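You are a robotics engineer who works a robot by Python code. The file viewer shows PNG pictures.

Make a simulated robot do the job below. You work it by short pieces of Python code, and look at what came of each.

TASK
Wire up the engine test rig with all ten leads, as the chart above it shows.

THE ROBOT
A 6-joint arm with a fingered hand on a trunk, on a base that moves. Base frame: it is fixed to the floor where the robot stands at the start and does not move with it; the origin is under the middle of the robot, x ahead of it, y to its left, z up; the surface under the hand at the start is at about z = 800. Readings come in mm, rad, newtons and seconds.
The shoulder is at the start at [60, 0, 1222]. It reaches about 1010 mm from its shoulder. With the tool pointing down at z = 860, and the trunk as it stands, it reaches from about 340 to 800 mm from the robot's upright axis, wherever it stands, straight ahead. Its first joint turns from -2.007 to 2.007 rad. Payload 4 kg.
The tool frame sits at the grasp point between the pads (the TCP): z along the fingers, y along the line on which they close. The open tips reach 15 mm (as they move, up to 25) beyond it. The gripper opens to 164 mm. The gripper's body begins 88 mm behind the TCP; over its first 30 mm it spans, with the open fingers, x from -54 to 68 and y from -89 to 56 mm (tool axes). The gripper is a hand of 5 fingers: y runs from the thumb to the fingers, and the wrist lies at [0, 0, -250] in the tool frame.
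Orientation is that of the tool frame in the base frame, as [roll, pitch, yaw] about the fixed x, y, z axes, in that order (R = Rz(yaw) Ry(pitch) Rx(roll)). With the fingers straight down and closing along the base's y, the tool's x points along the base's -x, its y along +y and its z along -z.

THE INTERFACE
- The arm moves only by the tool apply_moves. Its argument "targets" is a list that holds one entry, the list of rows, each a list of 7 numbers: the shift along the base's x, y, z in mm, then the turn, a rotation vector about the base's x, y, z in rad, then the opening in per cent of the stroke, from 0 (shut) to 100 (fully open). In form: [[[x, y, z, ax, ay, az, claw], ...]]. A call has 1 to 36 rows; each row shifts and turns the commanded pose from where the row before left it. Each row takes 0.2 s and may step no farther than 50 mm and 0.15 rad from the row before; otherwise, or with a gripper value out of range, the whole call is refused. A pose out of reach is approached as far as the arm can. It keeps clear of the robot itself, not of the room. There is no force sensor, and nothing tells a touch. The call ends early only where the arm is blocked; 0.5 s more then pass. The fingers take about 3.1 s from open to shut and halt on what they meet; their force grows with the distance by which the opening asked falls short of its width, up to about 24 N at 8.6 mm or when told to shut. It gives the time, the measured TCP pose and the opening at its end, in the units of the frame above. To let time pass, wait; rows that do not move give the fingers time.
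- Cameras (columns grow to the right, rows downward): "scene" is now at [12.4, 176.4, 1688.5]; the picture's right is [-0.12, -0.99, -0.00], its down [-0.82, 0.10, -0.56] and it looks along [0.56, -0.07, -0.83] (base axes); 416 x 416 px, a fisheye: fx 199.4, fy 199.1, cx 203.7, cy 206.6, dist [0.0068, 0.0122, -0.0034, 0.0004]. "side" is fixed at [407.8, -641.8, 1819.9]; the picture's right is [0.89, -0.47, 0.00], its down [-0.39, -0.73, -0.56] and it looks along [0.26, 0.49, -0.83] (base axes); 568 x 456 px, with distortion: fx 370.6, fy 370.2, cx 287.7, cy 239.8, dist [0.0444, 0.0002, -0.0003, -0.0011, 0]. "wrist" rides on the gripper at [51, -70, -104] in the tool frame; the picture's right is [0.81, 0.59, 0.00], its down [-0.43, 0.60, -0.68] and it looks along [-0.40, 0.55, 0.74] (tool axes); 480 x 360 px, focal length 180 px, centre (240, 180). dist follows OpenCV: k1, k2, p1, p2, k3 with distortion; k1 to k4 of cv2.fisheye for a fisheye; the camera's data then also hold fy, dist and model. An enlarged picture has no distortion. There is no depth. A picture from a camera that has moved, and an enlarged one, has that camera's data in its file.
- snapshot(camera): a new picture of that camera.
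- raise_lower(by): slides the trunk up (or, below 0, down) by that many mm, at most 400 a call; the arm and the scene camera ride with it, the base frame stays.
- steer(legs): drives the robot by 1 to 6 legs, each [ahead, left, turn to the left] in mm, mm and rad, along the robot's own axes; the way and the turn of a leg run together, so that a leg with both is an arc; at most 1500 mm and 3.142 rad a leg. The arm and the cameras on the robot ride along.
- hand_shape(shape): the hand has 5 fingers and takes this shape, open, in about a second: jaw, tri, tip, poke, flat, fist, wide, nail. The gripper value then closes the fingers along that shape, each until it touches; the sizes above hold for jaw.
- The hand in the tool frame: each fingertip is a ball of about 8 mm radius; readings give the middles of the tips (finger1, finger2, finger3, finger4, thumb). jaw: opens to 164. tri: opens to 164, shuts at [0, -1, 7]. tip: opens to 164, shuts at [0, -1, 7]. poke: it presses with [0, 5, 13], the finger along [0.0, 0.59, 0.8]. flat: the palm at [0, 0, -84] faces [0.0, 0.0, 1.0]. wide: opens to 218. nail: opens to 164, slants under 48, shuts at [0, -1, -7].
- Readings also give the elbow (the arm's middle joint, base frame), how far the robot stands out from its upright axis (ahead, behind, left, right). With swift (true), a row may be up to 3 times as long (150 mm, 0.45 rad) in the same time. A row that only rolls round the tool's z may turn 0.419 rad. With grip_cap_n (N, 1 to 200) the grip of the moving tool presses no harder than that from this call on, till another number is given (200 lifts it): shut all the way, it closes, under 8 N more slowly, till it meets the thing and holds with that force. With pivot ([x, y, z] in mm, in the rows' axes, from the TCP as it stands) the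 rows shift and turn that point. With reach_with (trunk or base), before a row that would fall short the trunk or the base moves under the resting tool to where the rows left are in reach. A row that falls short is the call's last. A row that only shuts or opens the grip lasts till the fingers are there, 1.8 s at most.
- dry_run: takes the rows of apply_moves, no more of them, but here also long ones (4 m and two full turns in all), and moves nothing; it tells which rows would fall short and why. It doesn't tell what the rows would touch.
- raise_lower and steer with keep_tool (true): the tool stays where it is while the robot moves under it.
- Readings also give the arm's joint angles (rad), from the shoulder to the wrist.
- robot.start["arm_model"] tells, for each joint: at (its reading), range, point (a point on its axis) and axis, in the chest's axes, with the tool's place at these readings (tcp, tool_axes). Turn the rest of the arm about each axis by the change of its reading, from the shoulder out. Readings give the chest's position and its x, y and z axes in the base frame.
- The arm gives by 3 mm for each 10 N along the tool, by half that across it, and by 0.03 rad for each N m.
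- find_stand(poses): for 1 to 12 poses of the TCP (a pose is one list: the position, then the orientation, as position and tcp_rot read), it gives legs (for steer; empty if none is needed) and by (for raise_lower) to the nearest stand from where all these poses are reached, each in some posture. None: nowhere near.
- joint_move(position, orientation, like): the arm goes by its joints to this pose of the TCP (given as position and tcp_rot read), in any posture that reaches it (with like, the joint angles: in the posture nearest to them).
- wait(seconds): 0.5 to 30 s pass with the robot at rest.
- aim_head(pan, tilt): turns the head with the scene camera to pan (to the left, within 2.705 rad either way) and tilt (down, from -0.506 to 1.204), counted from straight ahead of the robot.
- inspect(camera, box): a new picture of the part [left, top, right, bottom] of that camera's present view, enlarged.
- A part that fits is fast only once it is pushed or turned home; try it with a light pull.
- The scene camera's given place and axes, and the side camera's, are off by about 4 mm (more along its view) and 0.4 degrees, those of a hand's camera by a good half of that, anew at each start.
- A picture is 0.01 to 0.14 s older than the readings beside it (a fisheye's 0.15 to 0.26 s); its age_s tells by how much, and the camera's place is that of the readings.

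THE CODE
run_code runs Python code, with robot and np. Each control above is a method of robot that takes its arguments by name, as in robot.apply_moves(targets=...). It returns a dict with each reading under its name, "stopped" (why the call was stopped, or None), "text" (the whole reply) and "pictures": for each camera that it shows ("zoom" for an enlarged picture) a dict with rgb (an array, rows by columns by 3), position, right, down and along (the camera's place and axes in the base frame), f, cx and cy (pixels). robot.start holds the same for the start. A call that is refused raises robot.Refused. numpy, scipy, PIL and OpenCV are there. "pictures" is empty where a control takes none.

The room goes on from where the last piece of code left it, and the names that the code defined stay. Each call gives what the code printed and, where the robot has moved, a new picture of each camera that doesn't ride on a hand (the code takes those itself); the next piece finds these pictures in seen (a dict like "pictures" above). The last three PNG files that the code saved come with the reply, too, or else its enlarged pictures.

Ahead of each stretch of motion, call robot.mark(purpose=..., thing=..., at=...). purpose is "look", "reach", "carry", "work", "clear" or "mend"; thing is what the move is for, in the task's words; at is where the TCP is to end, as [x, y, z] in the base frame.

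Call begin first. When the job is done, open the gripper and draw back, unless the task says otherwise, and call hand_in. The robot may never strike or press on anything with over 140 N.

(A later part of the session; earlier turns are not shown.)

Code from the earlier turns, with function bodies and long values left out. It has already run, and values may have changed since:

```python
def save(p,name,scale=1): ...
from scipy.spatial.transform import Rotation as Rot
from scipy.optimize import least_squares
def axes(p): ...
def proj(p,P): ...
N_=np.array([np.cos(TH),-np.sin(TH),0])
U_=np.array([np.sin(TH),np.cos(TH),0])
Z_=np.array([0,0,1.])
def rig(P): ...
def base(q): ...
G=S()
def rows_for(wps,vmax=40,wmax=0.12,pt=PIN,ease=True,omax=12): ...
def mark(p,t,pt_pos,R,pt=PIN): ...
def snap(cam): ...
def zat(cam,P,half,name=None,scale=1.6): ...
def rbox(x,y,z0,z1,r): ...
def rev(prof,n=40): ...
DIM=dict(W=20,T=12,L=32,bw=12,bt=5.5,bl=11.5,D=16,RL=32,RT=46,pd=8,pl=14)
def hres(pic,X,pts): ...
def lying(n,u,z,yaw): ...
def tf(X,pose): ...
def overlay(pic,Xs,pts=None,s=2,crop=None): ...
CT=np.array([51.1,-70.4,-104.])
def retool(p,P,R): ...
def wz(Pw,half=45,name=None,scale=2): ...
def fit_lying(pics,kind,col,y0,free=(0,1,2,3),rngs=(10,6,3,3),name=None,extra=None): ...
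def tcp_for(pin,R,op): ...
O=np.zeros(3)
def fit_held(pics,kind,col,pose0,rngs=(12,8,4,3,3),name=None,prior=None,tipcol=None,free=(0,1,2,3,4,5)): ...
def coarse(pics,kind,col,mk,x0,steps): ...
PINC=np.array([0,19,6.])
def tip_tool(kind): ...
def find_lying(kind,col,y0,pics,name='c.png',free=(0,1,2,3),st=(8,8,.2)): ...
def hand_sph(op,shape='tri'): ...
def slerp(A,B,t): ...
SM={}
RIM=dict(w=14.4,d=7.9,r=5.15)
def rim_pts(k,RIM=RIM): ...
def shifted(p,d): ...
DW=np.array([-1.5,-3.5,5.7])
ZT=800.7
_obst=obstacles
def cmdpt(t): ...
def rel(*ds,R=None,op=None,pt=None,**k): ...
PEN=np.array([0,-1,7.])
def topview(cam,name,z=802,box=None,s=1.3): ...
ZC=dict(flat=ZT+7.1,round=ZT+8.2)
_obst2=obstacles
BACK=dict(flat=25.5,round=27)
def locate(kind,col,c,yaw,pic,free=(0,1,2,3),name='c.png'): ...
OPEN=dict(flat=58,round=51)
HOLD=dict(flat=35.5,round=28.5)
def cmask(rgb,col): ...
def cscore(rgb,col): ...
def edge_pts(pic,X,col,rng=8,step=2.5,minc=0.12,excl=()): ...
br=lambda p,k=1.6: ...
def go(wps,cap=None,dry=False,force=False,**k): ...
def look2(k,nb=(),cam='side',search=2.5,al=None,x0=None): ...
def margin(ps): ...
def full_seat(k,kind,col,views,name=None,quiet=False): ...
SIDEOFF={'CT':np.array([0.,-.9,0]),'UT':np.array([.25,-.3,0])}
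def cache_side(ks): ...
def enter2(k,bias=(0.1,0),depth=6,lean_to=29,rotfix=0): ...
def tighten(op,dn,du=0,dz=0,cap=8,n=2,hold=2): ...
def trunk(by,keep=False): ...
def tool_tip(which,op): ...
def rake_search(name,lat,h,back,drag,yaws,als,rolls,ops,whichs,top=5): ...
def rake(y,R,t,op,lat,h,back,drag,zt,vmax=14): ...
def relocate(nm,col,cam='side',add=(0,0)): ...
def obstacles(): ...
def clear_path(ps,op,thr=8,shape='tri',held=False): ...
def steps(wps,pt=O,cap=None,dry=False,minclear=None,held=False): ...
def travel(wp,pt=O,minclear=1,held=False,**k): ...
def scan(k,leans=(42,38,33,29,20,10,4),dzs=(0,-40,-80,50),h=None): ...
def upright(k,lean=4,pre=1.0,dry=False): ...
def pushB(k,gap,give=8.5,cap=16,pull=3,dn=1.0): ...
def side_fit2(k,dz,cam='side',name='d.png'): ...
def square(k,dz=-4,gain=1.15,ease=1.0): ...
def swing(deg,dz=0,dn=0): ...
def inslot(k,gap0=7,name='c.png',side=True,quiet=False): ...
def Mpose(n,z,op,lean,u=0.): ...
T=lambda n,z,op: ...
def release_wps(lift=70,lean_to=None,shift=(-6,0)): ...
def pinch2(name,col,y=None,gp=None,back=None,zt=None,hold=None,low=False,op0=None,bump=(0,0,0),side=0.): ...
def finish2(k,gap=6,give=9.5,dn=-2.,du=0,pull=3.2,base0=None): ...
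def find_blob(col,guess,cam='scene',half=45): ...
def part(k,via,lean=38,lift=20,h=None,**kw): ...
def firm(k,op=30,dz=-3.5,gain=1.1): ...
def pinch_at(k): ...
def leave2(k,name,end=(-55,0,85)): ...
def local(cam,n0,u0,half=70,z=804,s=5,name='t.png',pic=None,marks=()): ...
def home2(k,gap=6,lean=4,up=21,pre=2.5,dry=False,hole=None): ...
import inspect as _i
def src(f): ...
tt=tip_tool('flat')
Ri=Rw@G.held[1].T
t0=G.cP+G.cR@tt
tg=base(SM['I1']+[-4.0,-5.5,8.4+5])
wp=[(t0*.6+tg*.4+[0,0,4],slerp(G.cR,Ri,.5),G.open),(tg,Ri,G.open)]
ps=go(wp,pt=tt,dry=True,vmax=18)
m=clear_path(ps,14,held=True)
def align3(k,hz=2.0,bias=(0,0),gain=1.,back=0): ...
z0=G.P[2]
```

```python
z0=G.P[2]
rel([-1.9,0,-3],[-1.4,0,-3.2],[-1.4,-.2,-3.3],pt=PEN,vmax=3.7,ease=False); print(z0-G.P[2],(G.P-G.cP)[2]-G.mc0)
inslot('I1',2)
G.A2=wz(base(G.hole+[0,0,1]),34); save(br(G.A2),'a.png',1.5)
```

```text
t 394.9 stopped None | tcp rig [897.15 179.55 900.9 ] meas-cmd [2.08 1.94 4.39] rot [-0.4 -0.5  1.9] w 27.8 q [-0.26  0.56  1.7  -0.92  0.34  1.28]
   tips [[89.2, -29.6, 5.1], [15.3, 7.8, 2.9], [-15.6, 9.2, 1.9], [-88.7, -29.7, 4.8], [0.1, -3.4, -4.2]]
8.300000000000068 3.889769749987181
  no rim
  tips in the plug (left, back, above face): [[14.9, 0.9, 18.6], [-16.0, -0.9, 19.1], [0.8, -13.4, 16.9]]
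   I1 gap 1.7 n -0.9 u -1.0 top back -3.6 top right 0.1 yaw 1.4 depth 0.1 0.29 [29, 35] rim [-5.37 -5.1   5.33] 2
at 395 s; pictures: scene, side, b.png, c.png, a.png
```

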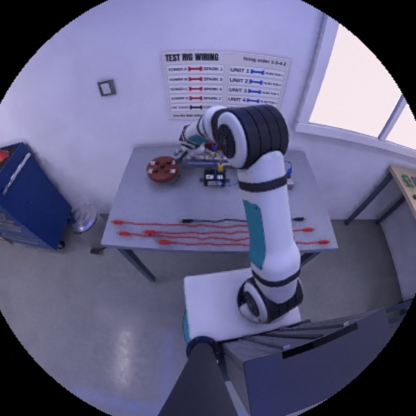

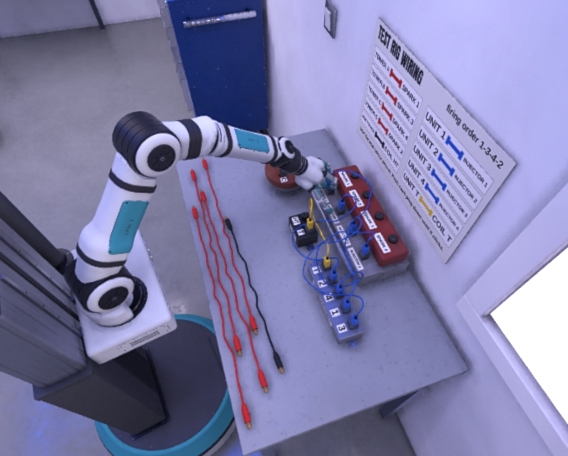

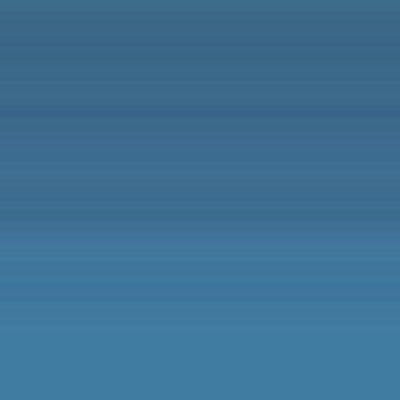

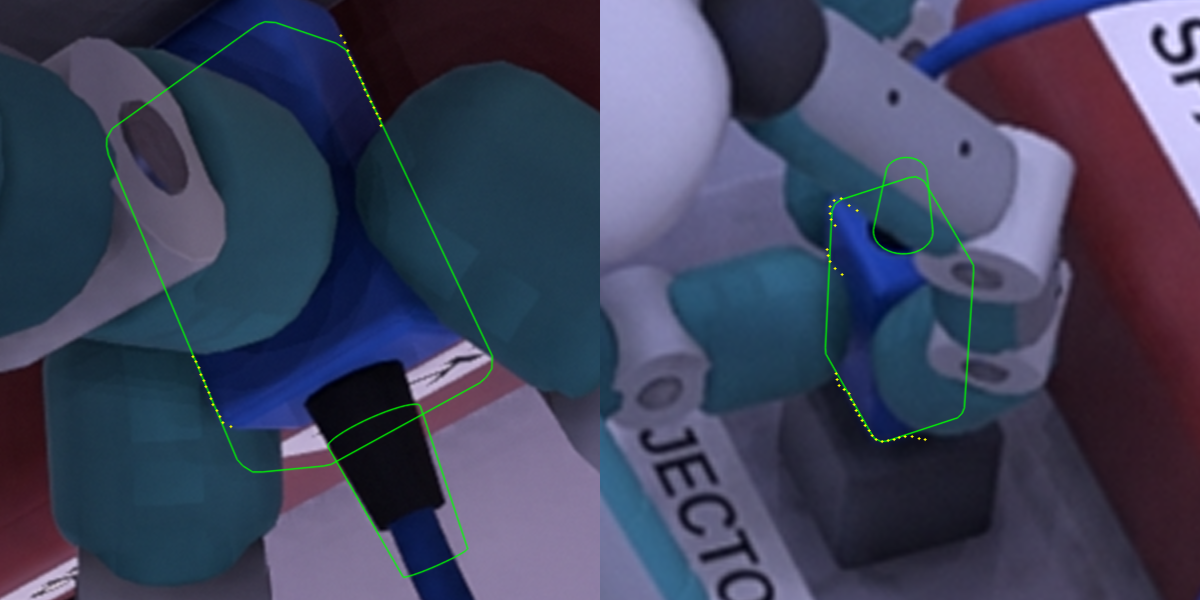

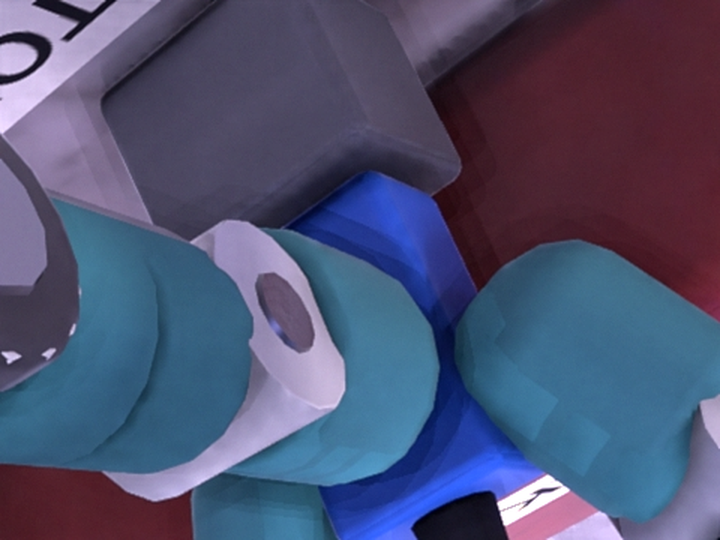

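```python
rel([0,0,-2.2],pt=PEN,vmax=3.7,ease=False); ld=(G.P-G.cP)[2]-G.mc0; z1=G.P[2]; print('load',ld)
rel([1.4,0,(ld+3)*.55],[1.2,0,(ld+3)*.45],pt=PEN,vmax=9,ease=False); print('came up',G.P[2]-z1,'pull',G.mc0-(G.P-G.cP)[2])
A3=wz(base(G.hole+[0,0,4]),34); save(np.hstack([br(G.A2),br(A3)]),'a.png',1.5)
```

```text
t 395.5 stopped None | tcp rig [897.04 180.24 901.8 ] meas-cmd [1.98 2.63 7.49] rot [-0.4 -1.5  1.9] w 27.9 q [-0.26  0.56  1.7  -0.92  0.34  1.28]
   tips [[89.2, -29.6, 5.1], [15.3, 7.8, 2.9], [-15.6, 9.2, 1.9], [-88.7, -29.7, 4.8], [-0.2, -2.5, -4.5]]
load 6.989769749987204
t 396.4 stopped None | tcp rig [898.14 178.39 902.9 ] meas-cmd [ 0.48  0.78 -1.4 ] rot [-1.9  8.6  0.3] w 27.5 q [-0.26  0.56  1.69 -0.87  0.35  1.23]
   tips [[89.2, -29.6, 5.1], [15.2, 6.8, 1.9], [-14.8, 7.7, 1.8], [-88.7, -29.7, 4.8], [-0.1, -3.5, -4.1]]
came up 1.1000000000000227 pull 1.8999999999999773
at 396 s; pictures: scene, side, a.png
```

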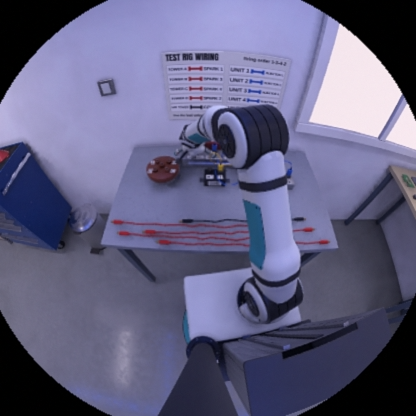

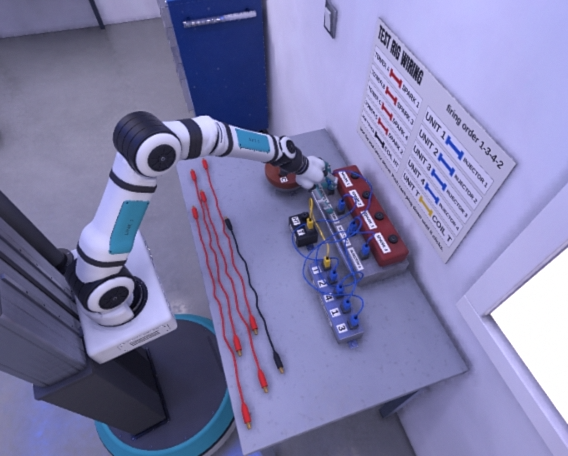

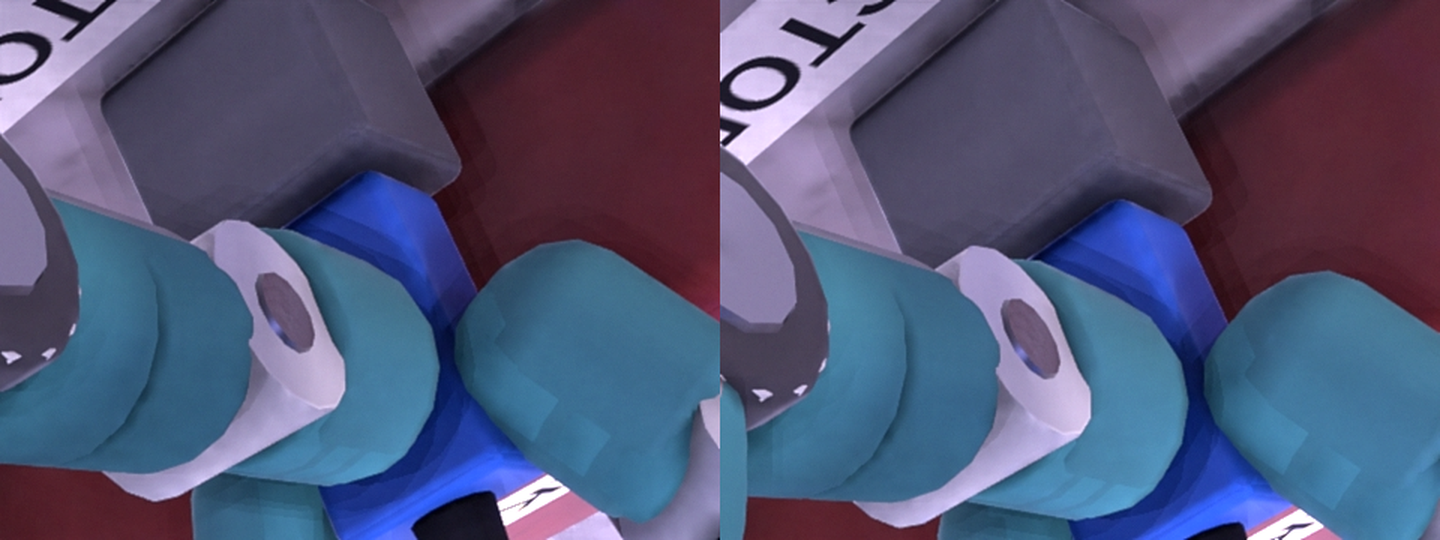

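```python
def leave2(k,name,end=(-55,0,85),du=0):
    R0=G.cR; p=G.cP; fw=rig(-G.h); v=lambda d,z,s=0:base(fw*d+[0,du*s,z])
    wp=[(p+v(1,-1),R0,18),(p+v(-1,-1),R0,30),(p+v(-5,-1),R0,42),(p+v(-10,2),R0,52),(p+v(-20,19),R0,57),(p+v(-32,52,.4),R0,58),(p+base(end),R0,58)]
    G.plugged[k]=name; rows,ps=rows_for(wp,pt=O,vmax=26,omax=11,ease=False); m=clear_path(ps[3:],[r[6]*1.64 for r in rows[3:]],thr=4)
    mark('clear',G.thing,wp[-1][0],R0,O); go(wp,pt=O,vmax=26,omax=11,ease=False)
leave2('I1','b4L',end=(-48,22,92),du=22)
full_seat('I1','flat','blue',[(shifted(zat('side',base(SM['I1']+[0,0,15]),38),-SIDEOFF['I1']),[])],'a.png');
zat('side',base([880,60,900]),80,'s2.png'); topview('side','b.png');
```

```text
near: {'f2-plugI1': (-4.4, 0), 'f2-bootI1': (3.1, 0), 'f3-plugI1': (3.8, 0)}
t 398.7 stopped None | tcp rig [849.9  199.61 995.9 ] meas-cmd [ 0.23 -0.   -0.4 ] rot [-1.9  8.6  0.3] w 58.7 q [-0.33  0.35  1.76 -0.69  0.5   1.08]
   tips [[111.3, -37.3, -9.7], [22.0, 30.1, 6.3], [-22.1, 29.8, 7.6], [-111.5, -37.0, -9.5], [-0.6, -37.3, 5.3]]
   I1 gap -0.1 n -0.2 u 0.1 tilts -2.3 -0.5 yaw -0.9 0.11 [103]
at 399 s; pictures: scene, side, a.png, s2.png, b.png
```

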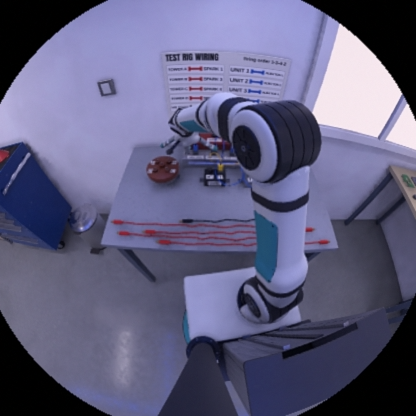

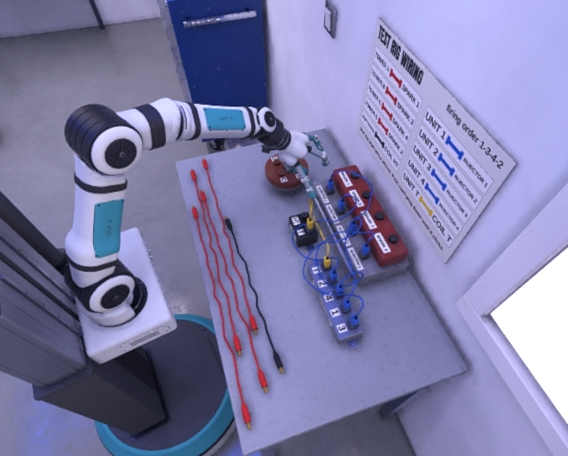

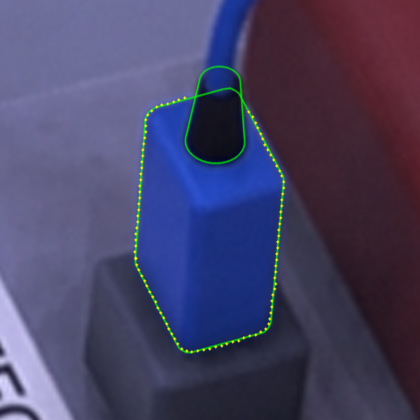

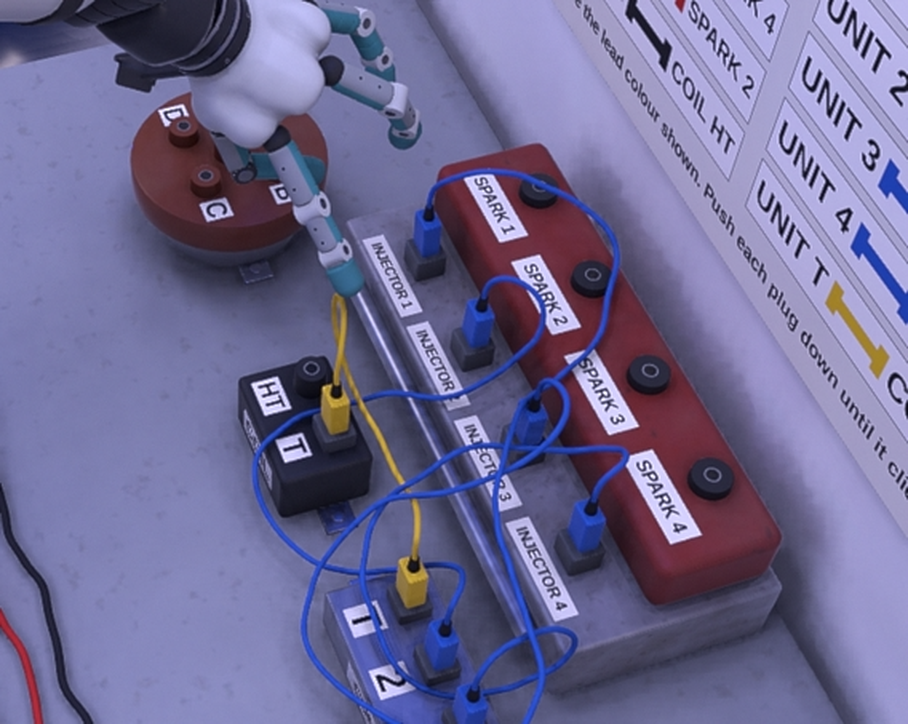

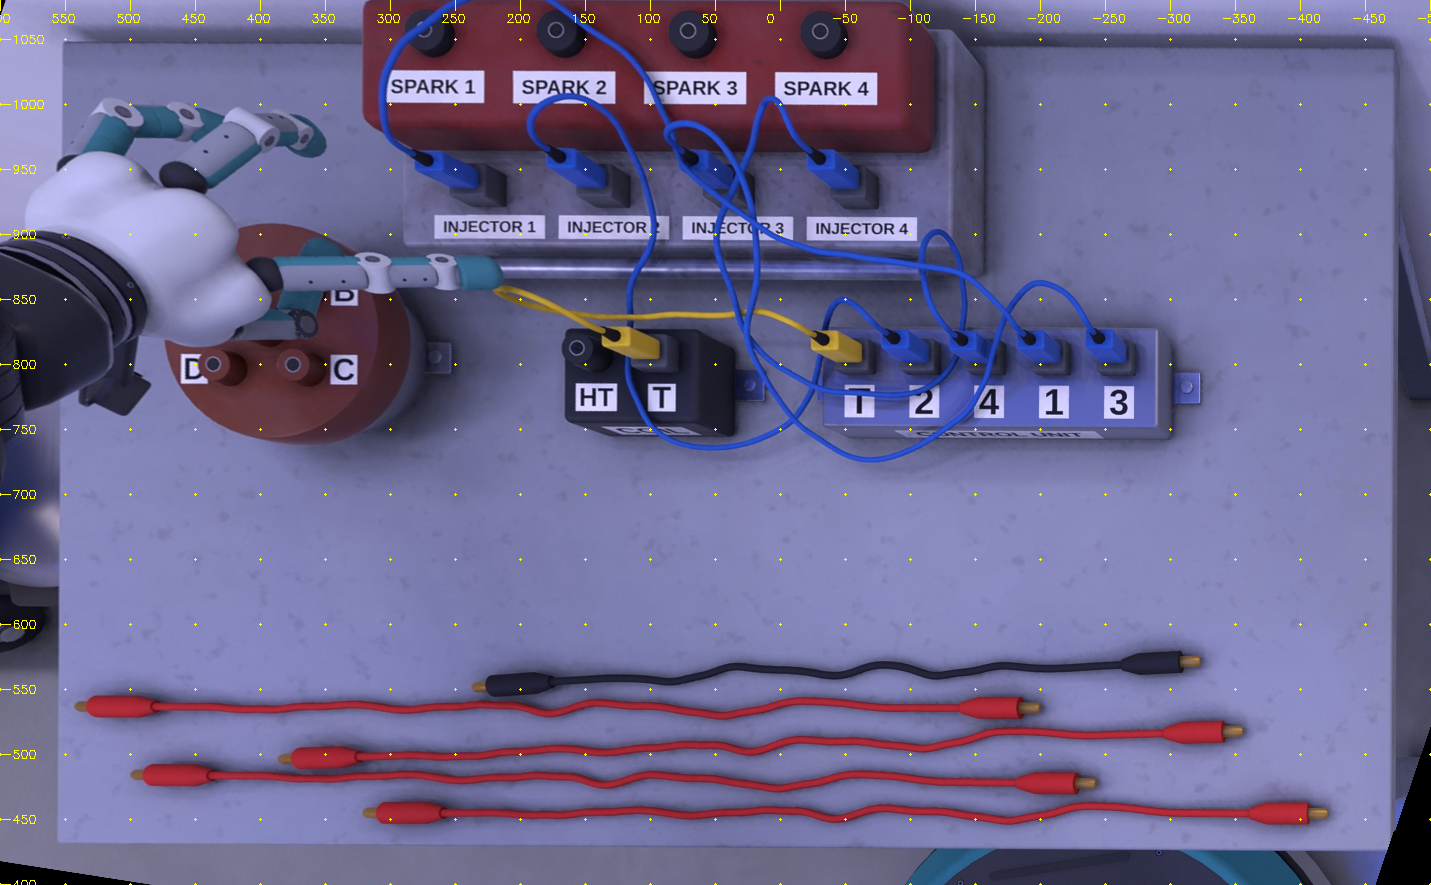

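```python
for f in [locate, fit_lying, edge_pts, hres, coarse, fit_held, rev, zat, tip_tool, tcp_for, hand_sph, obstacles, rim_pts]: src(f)
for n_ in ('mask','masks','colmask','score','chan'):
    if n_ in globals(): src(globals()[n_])
print(OPEN,HOLD,BACK,ZC,PEN,PINC,DW,CT)
p=zat('side',base([518,-325,808]),16); save(br(p,1.2),'a.png',1.5)
save(br(G.kpic,1.5),'b.png',1.5)
```

```text
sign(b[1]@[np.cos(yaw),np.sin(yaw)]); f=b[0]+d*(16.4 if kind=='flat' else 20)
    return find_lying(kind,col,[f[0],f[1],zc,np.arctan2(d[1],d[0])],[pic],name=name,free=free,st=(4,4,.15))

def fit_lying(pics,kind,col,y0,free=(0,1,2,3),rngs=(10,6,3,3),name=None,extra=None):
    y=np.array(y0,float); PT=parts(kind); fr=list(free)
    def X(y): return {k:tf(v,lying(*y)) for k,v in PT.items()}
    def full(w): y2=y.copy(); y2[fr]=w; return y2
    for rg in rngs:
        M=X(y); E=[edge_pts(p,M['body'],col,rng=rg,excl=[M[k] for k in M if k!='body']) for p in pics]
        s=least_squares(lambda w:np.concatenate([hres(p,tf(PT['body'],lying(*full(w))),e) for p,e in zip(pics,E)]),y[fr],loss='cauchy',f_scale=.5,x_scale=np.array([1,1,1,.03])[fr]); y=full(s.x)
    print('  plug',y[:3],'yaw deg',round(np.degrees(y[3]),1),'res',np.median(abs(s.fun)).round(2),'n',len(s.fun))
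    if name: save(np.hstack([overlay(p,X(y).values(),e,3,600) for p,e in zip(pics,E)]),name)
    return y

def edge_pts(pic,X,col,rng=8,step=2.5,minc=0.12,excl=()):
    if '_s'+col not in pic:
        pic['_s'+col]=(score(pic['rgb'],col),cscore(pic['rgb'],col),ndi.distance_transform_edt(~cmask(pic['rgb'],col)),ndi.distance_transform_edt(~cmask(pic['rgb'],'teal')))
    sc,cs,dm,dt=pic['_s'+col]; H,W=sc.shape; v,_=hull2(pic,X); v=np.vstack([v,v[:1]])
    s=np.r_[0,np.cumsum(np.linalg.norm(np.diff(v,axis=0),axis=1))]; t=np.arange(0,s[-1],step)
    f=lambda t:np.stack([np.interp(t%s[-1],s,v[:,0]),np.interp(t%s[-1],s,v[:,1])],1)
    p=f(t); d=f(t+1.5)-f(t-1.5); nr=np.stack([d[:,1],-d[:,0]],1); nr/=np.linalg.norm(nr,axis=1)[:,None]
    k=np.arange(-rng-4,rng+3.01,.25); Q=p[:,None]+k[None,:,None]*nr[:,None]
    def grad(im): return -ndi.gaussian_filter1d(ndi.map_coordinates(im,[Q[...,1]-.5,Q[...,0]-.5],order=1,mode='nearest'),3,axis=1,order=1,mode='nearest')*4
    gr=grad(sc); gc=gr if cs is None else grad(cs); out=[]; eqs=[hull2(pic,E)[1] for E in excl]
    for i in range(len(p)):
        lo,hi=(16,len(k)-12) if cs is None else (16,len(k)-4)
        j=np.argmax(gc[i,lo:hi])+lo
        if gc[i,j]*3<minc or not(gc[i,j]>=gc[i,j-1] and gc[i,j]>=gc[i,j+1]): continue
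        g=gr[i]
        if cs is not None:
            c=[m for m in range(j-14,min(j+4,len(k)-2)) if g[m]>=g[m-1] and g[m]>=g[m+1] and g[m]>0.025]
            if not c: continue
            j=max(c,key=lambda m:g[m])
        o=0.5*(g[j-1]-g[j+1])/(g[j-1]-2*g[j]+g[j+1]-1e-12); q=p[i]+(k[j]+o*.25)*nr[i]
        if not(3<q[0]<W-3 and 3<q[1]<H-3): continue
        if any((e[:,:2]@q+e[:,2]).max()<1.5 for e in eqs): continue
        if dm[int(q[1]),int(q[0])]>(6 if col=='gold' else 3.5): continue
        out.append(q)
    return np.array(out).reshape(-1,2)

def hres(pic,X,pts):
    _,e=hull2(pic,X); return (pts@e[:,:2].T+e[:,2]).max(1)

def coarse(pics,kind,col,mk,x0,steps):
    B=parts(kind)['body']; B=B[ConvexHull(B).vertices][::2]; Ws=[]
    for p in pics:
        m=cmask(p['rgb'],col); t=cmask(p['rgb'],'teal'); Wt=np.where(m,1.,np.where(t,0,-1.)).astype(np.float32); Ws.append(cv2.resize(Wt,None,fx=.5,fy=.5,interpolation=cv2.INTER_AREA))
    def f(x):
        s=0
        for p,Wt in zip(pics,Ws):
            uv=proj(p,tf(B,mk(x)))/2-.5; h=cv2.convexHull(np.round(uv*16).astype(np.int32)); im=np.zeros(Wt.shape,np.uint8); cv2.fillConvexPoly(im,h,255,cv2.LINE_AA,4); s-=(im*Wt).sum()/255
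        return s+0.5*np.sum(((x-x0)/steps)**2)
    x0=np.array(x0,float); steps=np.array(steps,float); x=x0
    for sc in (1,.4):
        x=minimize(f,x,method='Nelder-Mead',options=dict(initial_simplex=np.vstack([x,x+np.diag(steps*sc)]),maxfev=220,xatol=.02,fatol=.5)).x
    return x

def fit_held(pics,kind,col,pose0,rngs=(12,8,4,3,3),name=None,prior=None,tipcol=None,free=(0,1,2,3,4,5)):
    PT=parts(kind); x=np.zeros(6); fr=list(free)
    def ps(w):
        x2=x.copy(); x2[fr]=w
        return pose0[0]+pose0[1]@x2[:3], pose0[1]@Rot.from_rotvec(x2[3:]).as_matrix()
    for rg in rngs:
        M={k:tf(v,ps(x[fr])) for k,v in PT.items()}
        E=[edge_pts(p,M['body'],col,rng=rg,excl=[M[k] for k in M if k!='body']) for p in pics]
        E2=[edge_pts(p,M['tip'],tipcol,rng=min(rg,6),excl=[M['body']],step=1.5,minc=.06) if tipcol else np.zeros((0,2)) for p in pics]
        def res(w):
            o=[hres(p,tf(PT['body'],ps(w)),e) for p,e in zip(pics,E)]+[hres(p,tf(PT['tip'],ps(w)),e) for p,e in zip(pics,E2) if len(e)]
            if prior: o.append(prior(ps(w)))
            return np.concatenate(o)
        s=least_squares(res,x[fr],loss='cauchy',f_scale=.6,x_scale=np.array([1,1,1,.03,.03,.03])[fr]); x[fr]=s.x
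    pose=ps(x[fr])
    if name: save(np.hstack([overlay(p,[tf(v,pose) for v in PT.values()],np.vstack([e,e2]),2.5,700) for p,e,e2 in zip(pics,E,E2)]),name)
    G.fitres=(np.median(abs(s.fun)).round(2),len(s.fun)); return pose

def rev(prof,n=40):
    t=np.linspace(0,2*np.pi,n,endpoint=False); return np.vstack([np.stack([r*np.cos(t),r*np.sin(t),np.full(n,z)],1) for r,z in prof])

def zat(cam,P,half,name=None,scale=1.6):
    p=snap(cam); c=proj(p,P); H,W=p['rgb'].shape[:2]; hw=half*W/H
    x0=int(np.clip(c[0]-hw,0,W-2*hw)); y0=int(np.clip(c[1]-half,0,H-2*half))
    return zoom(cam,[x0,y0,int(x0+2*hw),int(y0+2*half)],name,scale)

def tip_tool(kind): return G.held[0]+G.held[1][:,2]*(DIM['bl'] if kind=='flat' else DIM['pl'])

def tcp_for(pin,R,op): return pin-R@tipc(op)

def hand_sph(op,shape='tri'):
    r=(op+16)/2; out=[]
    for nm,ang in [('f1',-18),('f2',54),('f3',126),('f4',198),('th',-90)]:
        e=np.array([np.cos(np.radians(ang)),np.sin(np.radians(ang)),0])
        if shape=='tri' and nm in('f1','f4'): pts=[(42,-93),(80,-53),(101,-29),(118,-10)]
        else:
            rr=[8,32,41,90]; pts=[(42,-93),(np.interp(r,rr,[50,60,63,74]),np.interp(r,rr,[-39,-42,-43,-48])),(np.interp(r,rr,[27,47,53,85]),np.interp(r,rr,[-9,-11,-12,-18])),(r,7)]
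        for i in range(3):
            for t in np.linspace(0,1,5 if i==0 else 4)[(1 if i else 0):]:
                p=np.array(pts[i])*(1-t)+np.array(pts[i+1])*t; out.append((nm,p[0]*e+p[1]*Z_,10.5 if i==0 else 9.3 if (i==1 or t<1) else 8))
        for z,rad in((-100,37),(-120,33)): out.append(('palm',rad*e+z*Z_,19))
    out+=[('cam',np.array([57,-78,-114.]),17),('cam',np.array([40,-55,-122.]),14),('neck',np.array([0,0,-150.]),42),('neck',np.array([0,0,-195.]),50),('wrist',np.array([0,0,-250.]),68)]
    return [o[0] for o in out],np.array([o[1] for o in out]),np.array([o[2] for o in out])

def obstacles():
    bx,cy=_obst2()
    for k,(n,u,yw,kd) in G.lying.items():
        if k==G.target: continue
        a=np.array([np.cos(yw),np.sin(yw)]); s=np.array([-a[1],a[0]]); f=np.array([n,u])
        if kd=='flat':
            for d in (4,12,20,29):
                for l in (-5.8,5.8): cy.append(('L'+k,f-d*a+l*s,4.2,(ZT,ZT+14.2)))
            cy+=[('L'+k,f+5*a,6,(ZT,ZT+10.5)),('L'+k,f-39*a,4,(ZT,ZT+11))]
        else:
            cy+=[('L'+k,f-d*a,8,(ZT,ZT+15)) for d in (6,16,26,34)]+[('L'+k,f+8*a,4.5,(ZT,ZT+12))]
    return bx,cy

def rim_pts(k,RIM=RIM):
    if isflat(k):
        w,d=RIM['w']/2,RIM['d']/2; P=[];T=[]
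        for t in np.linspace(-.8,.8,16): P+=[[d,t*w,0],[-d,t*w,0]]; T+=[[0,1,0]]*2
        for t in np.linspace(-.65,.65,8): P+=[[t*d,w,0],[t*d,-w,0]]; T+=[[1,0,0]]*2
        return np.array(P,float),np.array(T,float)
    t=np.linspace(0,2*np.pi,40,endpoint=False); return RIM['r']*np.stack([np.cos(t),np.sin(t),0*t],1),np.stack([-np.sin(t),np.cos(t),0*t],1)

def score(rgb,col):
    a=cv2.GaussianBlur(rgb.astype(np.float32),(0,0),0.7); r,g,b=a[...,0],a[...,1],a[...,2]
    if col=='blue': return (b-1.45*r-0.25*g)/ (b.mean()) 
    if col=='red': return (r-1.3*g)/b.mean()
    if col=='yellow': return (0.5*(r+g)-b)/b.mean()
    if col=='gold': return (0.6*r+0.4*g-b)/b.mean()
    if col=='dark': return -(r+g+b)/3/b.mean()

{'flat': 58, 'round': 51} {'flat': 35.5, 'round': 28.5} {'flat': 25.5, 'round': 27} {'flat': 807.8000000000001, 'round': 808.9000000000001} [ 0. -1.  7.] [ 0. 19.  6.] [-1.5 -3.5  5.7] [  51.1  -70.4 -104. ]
at 399 s; pictures: a.png, b.png
```

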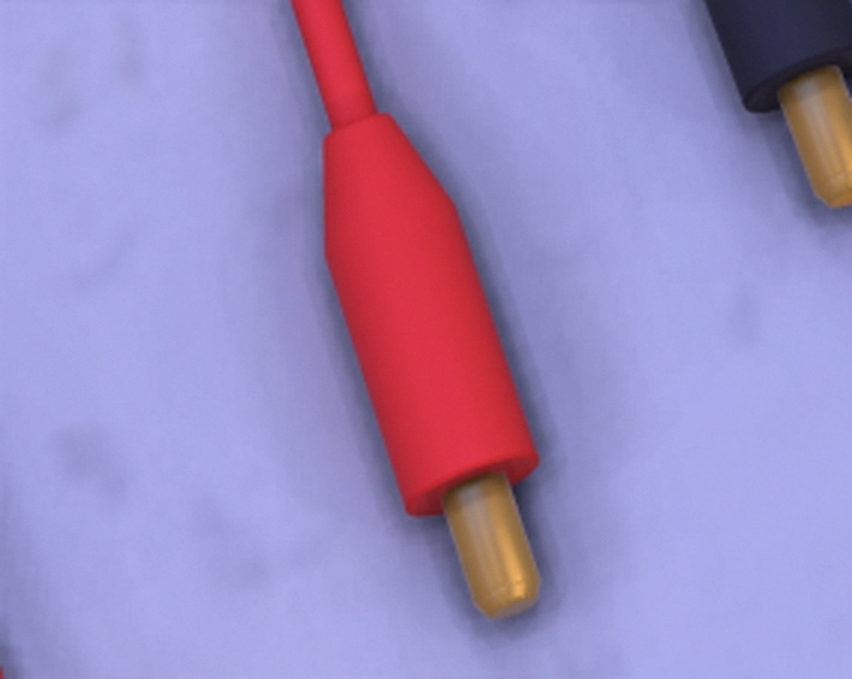

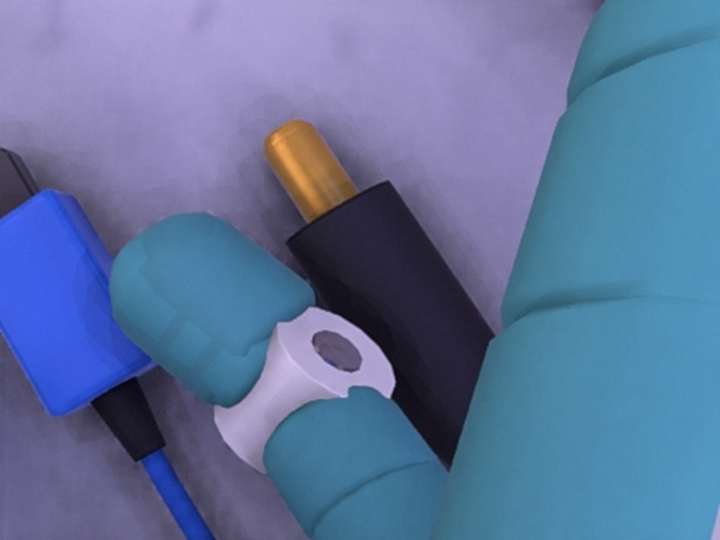

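```python
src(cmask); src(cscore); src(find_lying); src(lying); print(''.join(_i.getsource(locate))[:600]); print(RIM)
def parts(kind,D=None):
    D=D or DIM
    if kind=='flat': return dict(body=rbox(D['W'],D['T'],-D['L'],0,D.get('r',1.5)),tip=rbox(D['bw'],D['bt'],-2,D['bl'],D.get('br',0.8)),boot=rev([(4.1,-D['L']),(2.8,-D['L']-12)]))
    p=D['pd']/2
    return dict(body=rev([(D['D']/2,0),(D['D']/2,-D['RL']),(D.get('nr',4.2),-D['RT'])]),tip=rev([(p,0),(p,D['pl']-D.get('ch',1.8)),(p-D.get('cr',1.3),D['pl'])]))
def cal_round(nm,pic=None):
    n,u,yw,kd=G.lying[nm]; c=np.array([n,u])-17*np.array([np.cos(yw),np.sin(yw)]); p=pic or shifted(zat('side',base([*c,803]),38),DW)
    y=locate('round','red',c,yw,p,free=(0,1,3),name=None); keys=['D','RL','RT','nr','pd','pl']; x=np.r_[y[0],y[1],y[3],[DIM.get(k,4.2) for k in keys]]
    mk=lambda x:{k:tf(v,lying(x[0],x[1],ZT+x[3]/2,x[2])) for k,v in parts('round',{**DIM,**dict(zip(keys,x[3:]))}).items()}
    for rg in (8,5,3,3):
        M=mk(x); e=edge_pts(p,M['body'],'red',rng=rg,excl=[M['tip']],step=1.2); e2=edge_pts(p,M['tip'],'gold',rng=rg,excl=[M['body']],step=1,minc=.06)
        s=least_squares(lambda x:np.r_[hres(p,mk(x)['body'],e),hres(p,mk(x)['tip'],e2)],x,loss='cauchy',f_scale=.4); x=s.x
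    print(nm,x[:2],np.degrees(x[2]).round(1),dict(zip(keys,x[3:].round(2))),np.median(abs(s.fun)).round(2),len(e),len(e2))
    return overlay(p,mk(x).values(),np.vstack([e,e2]),4,560)
ims=[cal_round(k) for k in ('r2R','r4R','r1R')]; save(np.hstack(ims),'a.png',1)
```

```text
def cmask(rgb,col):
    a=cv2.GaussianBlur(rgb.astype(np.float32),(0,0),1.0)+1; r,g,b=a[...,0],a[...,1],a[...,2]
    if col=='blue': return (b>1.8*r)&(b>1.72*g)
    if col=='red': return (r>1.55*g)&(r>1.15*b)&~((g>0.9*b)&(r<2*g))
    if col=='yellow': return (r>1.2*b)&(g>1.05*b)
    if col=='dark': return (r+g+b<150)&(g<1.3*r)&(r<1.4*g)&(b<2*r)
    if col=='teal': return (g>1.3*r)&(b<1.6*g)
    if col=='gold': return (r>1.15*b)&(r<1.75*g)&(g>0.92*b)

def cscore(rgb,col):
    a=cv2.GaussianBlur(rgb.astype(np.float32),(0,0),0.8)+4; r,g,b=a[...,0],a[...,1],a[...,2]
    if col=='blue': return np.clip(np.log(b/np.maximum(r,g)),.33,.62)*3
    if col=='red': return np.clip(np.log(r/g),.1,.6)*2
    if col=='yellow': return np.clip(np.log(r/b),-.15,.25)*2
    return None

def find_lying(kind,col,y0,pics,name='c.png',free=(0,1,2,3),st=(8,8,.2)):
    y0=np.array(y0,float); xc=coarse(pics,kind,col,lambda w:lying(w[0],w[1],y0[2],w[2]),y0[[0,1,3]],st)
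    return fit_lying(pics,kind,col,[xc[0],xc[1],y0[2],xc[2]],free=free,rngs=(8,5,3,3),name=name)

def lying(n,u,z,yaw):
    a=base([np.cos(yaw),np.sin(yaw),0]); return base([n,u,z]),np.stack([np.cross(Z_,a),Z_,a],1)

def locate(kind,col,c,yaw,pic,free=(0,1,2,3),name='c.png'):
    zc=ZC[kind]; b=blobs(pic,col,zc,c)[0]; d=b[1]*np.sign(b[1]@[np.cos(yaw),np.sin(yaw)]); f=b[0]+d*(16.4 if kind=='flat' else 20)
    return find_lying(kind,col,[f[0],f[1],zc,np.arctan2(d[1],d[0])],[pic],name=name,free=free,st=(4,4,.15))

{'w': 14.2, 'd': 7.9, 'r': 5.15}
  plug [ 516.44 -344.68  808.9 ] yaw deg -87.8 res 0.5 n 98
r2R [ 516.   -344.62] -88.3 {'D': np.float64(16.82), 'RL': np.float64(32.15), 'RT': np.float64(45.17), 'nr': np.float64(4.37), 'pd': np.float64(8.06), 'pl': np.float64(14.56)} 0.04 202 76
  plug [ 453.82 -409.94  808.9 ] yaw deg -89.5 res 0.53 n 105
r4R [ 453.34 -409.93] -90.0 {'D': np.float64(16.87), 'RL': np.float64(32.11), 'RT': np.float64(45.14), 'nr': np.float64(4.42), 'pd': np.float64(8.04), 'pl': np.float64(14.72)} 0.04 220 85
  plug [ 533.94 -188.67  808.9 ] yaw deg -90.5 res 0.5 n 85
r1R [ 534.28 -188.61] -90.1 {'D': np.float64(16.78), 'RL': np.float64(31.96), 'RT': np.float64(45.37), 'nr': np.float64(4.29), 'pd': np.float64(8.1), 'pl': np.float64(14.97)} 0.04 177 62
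at 399 s; pictures: a.png
```

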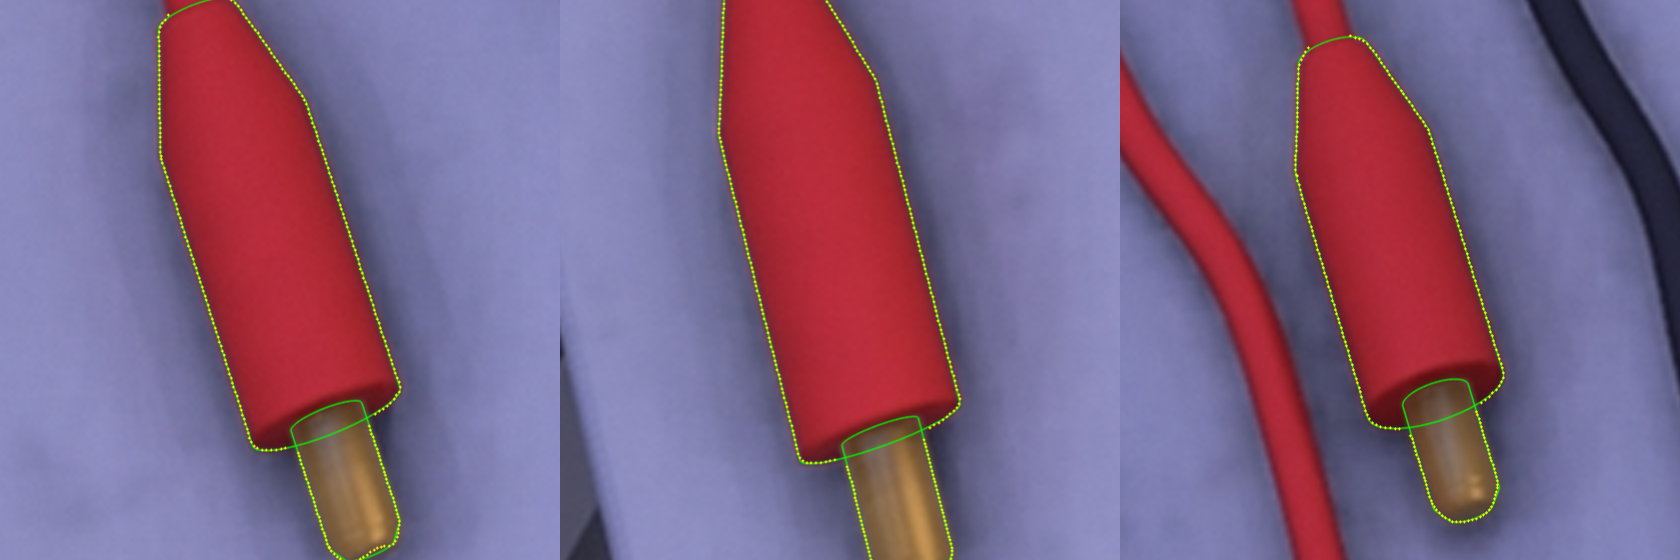

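```python
DIM.update(D=16.8,RL=32.1,RT=45.2,nr=4.35,pd=8.05,pl=14.8); ZC['round']=ZT+8.4
w=retool(snap('wrist'),G.cP,G.R); save(br(w,1.3),'a.png',2.2)
ps_=shifted(zat('side',base([930,60,920]),62),-SIDEOFF['S2']); save(br(ps_,1.2),'b.png',1.8); G.tr=(w,ps_)
print(ps_['rgb'].shape, SIDEOFF); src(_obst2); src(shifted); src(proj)
```

```text
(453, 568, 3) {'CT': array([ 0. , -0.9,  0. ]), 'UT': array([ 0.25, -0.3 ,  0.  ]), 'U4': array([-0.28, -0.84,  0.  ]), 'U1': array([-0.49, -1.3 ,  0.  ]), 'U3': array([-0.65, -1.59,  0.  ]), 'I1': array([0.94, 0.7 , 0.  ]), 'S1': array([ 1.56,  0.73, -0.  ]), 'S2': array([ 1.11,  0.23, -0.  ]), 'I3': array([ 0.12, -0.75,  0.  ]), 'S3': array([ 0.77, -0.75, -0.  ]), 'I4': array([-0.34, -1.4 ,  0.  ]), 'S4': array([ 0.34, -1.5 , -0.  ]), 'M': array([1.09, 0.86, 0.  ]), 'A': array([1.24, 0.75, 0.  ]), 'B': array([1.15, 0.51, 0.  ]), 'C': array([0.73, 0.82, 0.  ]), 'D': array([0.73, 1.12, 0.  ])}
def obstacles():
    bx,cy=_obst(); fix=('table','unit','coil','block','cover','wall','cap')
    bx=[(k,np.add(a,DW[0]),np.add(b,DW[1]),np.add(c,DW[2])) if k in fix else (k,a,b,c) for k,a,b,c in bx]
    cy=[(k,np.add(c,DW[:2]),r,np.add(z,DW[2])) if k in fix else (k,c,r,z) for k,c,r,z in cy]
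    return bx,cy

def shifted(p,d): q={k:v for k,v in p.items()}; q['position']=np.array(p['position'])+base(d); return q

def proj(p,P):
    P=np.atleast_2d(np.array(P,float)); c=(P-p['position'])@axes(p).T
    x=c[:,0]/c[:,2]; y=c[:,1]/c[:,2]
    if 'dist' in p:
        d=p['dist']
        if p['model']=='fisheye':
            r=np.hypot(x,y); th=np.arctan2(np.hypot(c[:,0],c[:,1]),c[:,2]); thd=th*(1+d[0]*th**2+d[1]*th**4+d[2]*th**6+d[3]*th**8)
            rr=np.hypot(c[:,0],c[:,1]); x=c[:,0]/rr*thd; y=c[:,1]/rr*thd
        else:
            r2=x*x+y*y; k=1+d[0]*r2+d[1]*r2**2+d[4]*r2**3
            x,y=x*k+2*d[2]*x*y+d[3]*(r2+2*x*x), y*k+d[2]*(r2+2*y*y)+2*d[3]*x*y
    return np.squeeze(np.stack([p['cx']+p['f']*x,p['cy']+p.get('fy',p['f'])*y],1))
at 399 s; pictures: a.png, b.png
```

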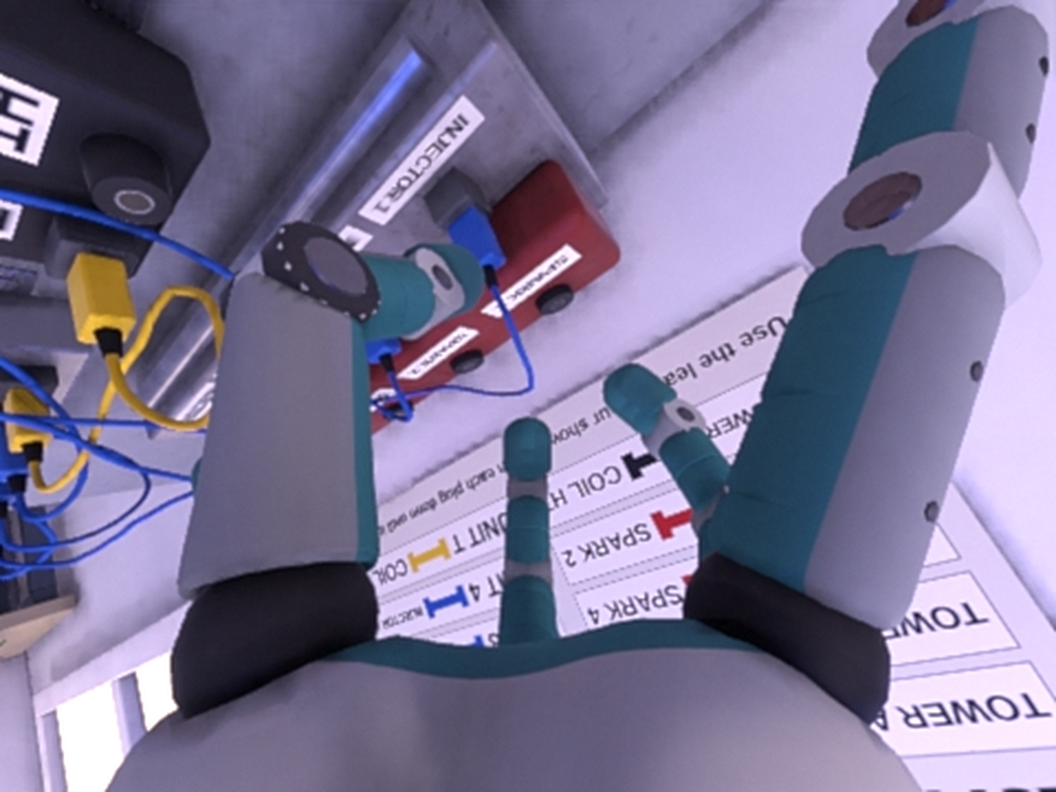

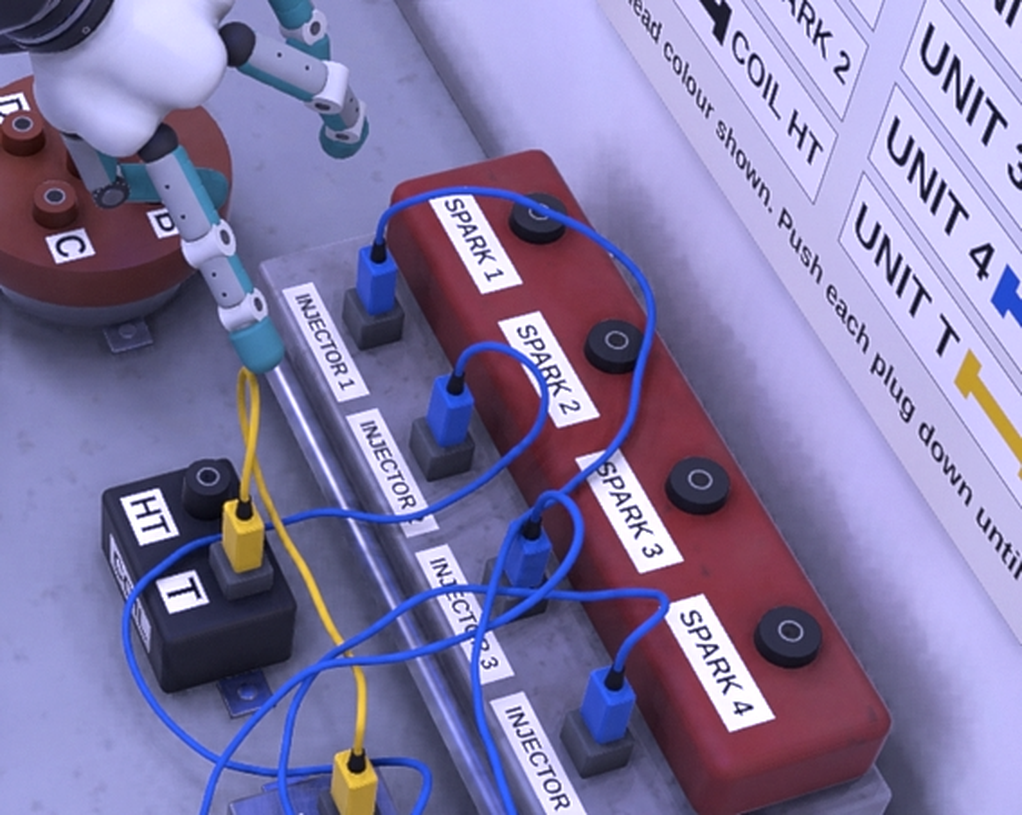

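```python
def rays_of(p,uv):
    uv=np.atleast_2d(uv); d=np.stack([(uv[:,0]-p['cx'])/p['f'],(uv[:,1]-p['cy'])/p.get('fy',p['f']),np.ones(len(uv))],1)@axes(p); return d/np.linalg.norm(d,axis=1)[:,None]
def dense(L,n=300):
    L=np.array(L,float); s=np.r_[0,np.cumsum(np.linalg.norm(np.diff(L,axis=0),axis=1))]; t=np.linspace(0,s[-1],n); return np.stack([np.interp(t,s,L[:,0]),np.interp(t,s,L[:,1])],1)
def tri_curve(p1,L1,s1,p2,L2,s2,n=14):
    A=rays_of(p1,dense(L1,n)/s1); B=rays_of(p2,dense(L2)/s2); o1,o2=np.array(p1['position']),np.array(p2['position']); C=np.zeros((n,len(B))); X=np.zeros((n,len(B),3))
    for i,a in enumerate(A):
        c=B@a; d=o2-o1; t1=(d@a-c*(B@d))/(1-c*c); t2=(c*(d@a)-B@d)/(1-c*c); P1=o1+t1[:,None]*a; P2=o2+t2[:,None]*B; C[i]=np.linalg.norm(P1-P2,axis=1); X[i]=(P1+P2)/2
    D=C.copy(); bk=np.zeros(C.shape,int)
    for i in range(1,n):
        for j in range(len(B)):
            c=D[i-1,:j+1]+.002*(j-np.arange(j+1)-len(B)/n)**2; k=np.argmin(c); D[i,j]+=c[k]; bk[i,j]=k
    j=np.argmin(D[-1]); out=[]
    for i in range(n-1,-1,-1): out.append(np.r_[rig(X[i,j]),C[i,j]]); j=bk[i,j]
    return np.array(out[::-1])
w,ps_=G.tr; ps2=shifted(ps_,[-4.3,-5.5,8.4])
b4=tri_curve(ps2,[(381,235),(392,210),(430,194),(480,191),(530,203),(580,226),(625,260),(648,300),(643,360),(628,420),(600,465),(565,492)],1.8,w,[(492,282),(505,315),(520,345),(530,372),(530,388),(515,394),(480,391),(440,389),(410,394),(385,403),(370,410)],2.2)
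print(b4.round(0))
yl=tri_curve(ps2,[(245,500),(252,450),(256,400),(248,370),(240,400),(245,450),(265,490),(290,550),(330,630)],1.8,w,[(110,355),(125,395),(160,420),(205,427),(228,390),(222,330),(200,295),(175,292),(150,325),(120,375),(105,410),(95,440)],2.2)
print(yl.round(0)); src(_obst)
```

```text
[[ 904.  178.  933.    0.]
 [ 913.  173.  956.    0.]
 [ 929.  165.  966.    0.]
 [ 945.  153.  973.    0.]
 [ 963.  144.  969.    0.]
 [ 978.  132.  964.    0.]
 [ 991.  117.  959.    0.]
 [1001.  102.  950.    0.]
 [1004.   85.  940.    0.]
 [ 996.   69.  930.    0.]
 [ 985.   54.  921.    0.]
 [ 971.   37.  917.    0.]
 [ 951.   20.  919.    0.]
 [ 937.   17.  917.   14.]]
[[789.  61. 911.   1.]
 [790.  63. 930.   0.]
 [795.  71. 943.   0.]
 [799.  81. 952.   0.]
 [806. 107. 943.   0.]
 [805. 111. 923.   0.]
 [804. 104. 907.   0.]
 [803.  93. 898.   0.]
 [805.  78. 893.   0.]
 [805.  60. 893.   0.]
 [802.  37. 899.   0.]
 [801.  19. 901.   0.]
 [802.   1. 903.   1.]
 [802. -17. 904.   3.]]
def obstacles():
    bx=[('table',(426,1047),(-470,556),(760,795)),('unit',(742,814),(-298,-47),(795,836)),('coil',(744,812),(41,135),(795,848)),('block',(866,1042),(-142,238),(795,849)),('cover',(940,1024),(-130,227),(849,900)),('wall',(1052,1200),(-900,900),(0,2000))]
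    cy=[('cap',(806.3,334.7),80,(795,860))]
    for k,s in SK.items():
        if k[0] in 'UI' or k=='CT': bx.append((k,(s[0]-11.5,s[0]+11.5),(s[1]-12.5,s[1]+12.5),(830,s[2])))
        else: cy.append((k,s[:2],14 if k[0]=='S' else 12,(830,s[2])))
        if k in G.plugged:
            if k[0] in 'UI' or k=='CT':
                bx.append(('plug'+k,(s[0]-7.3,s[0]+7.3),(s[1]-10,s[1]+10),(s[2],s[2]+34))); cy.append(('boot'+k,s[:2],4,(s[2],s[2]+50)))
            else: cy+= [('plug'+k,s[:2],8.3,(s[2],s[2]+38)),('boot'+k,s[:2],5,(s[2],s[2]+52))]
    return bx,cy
at 399 s; pictures: none, as the robot has not moved
```

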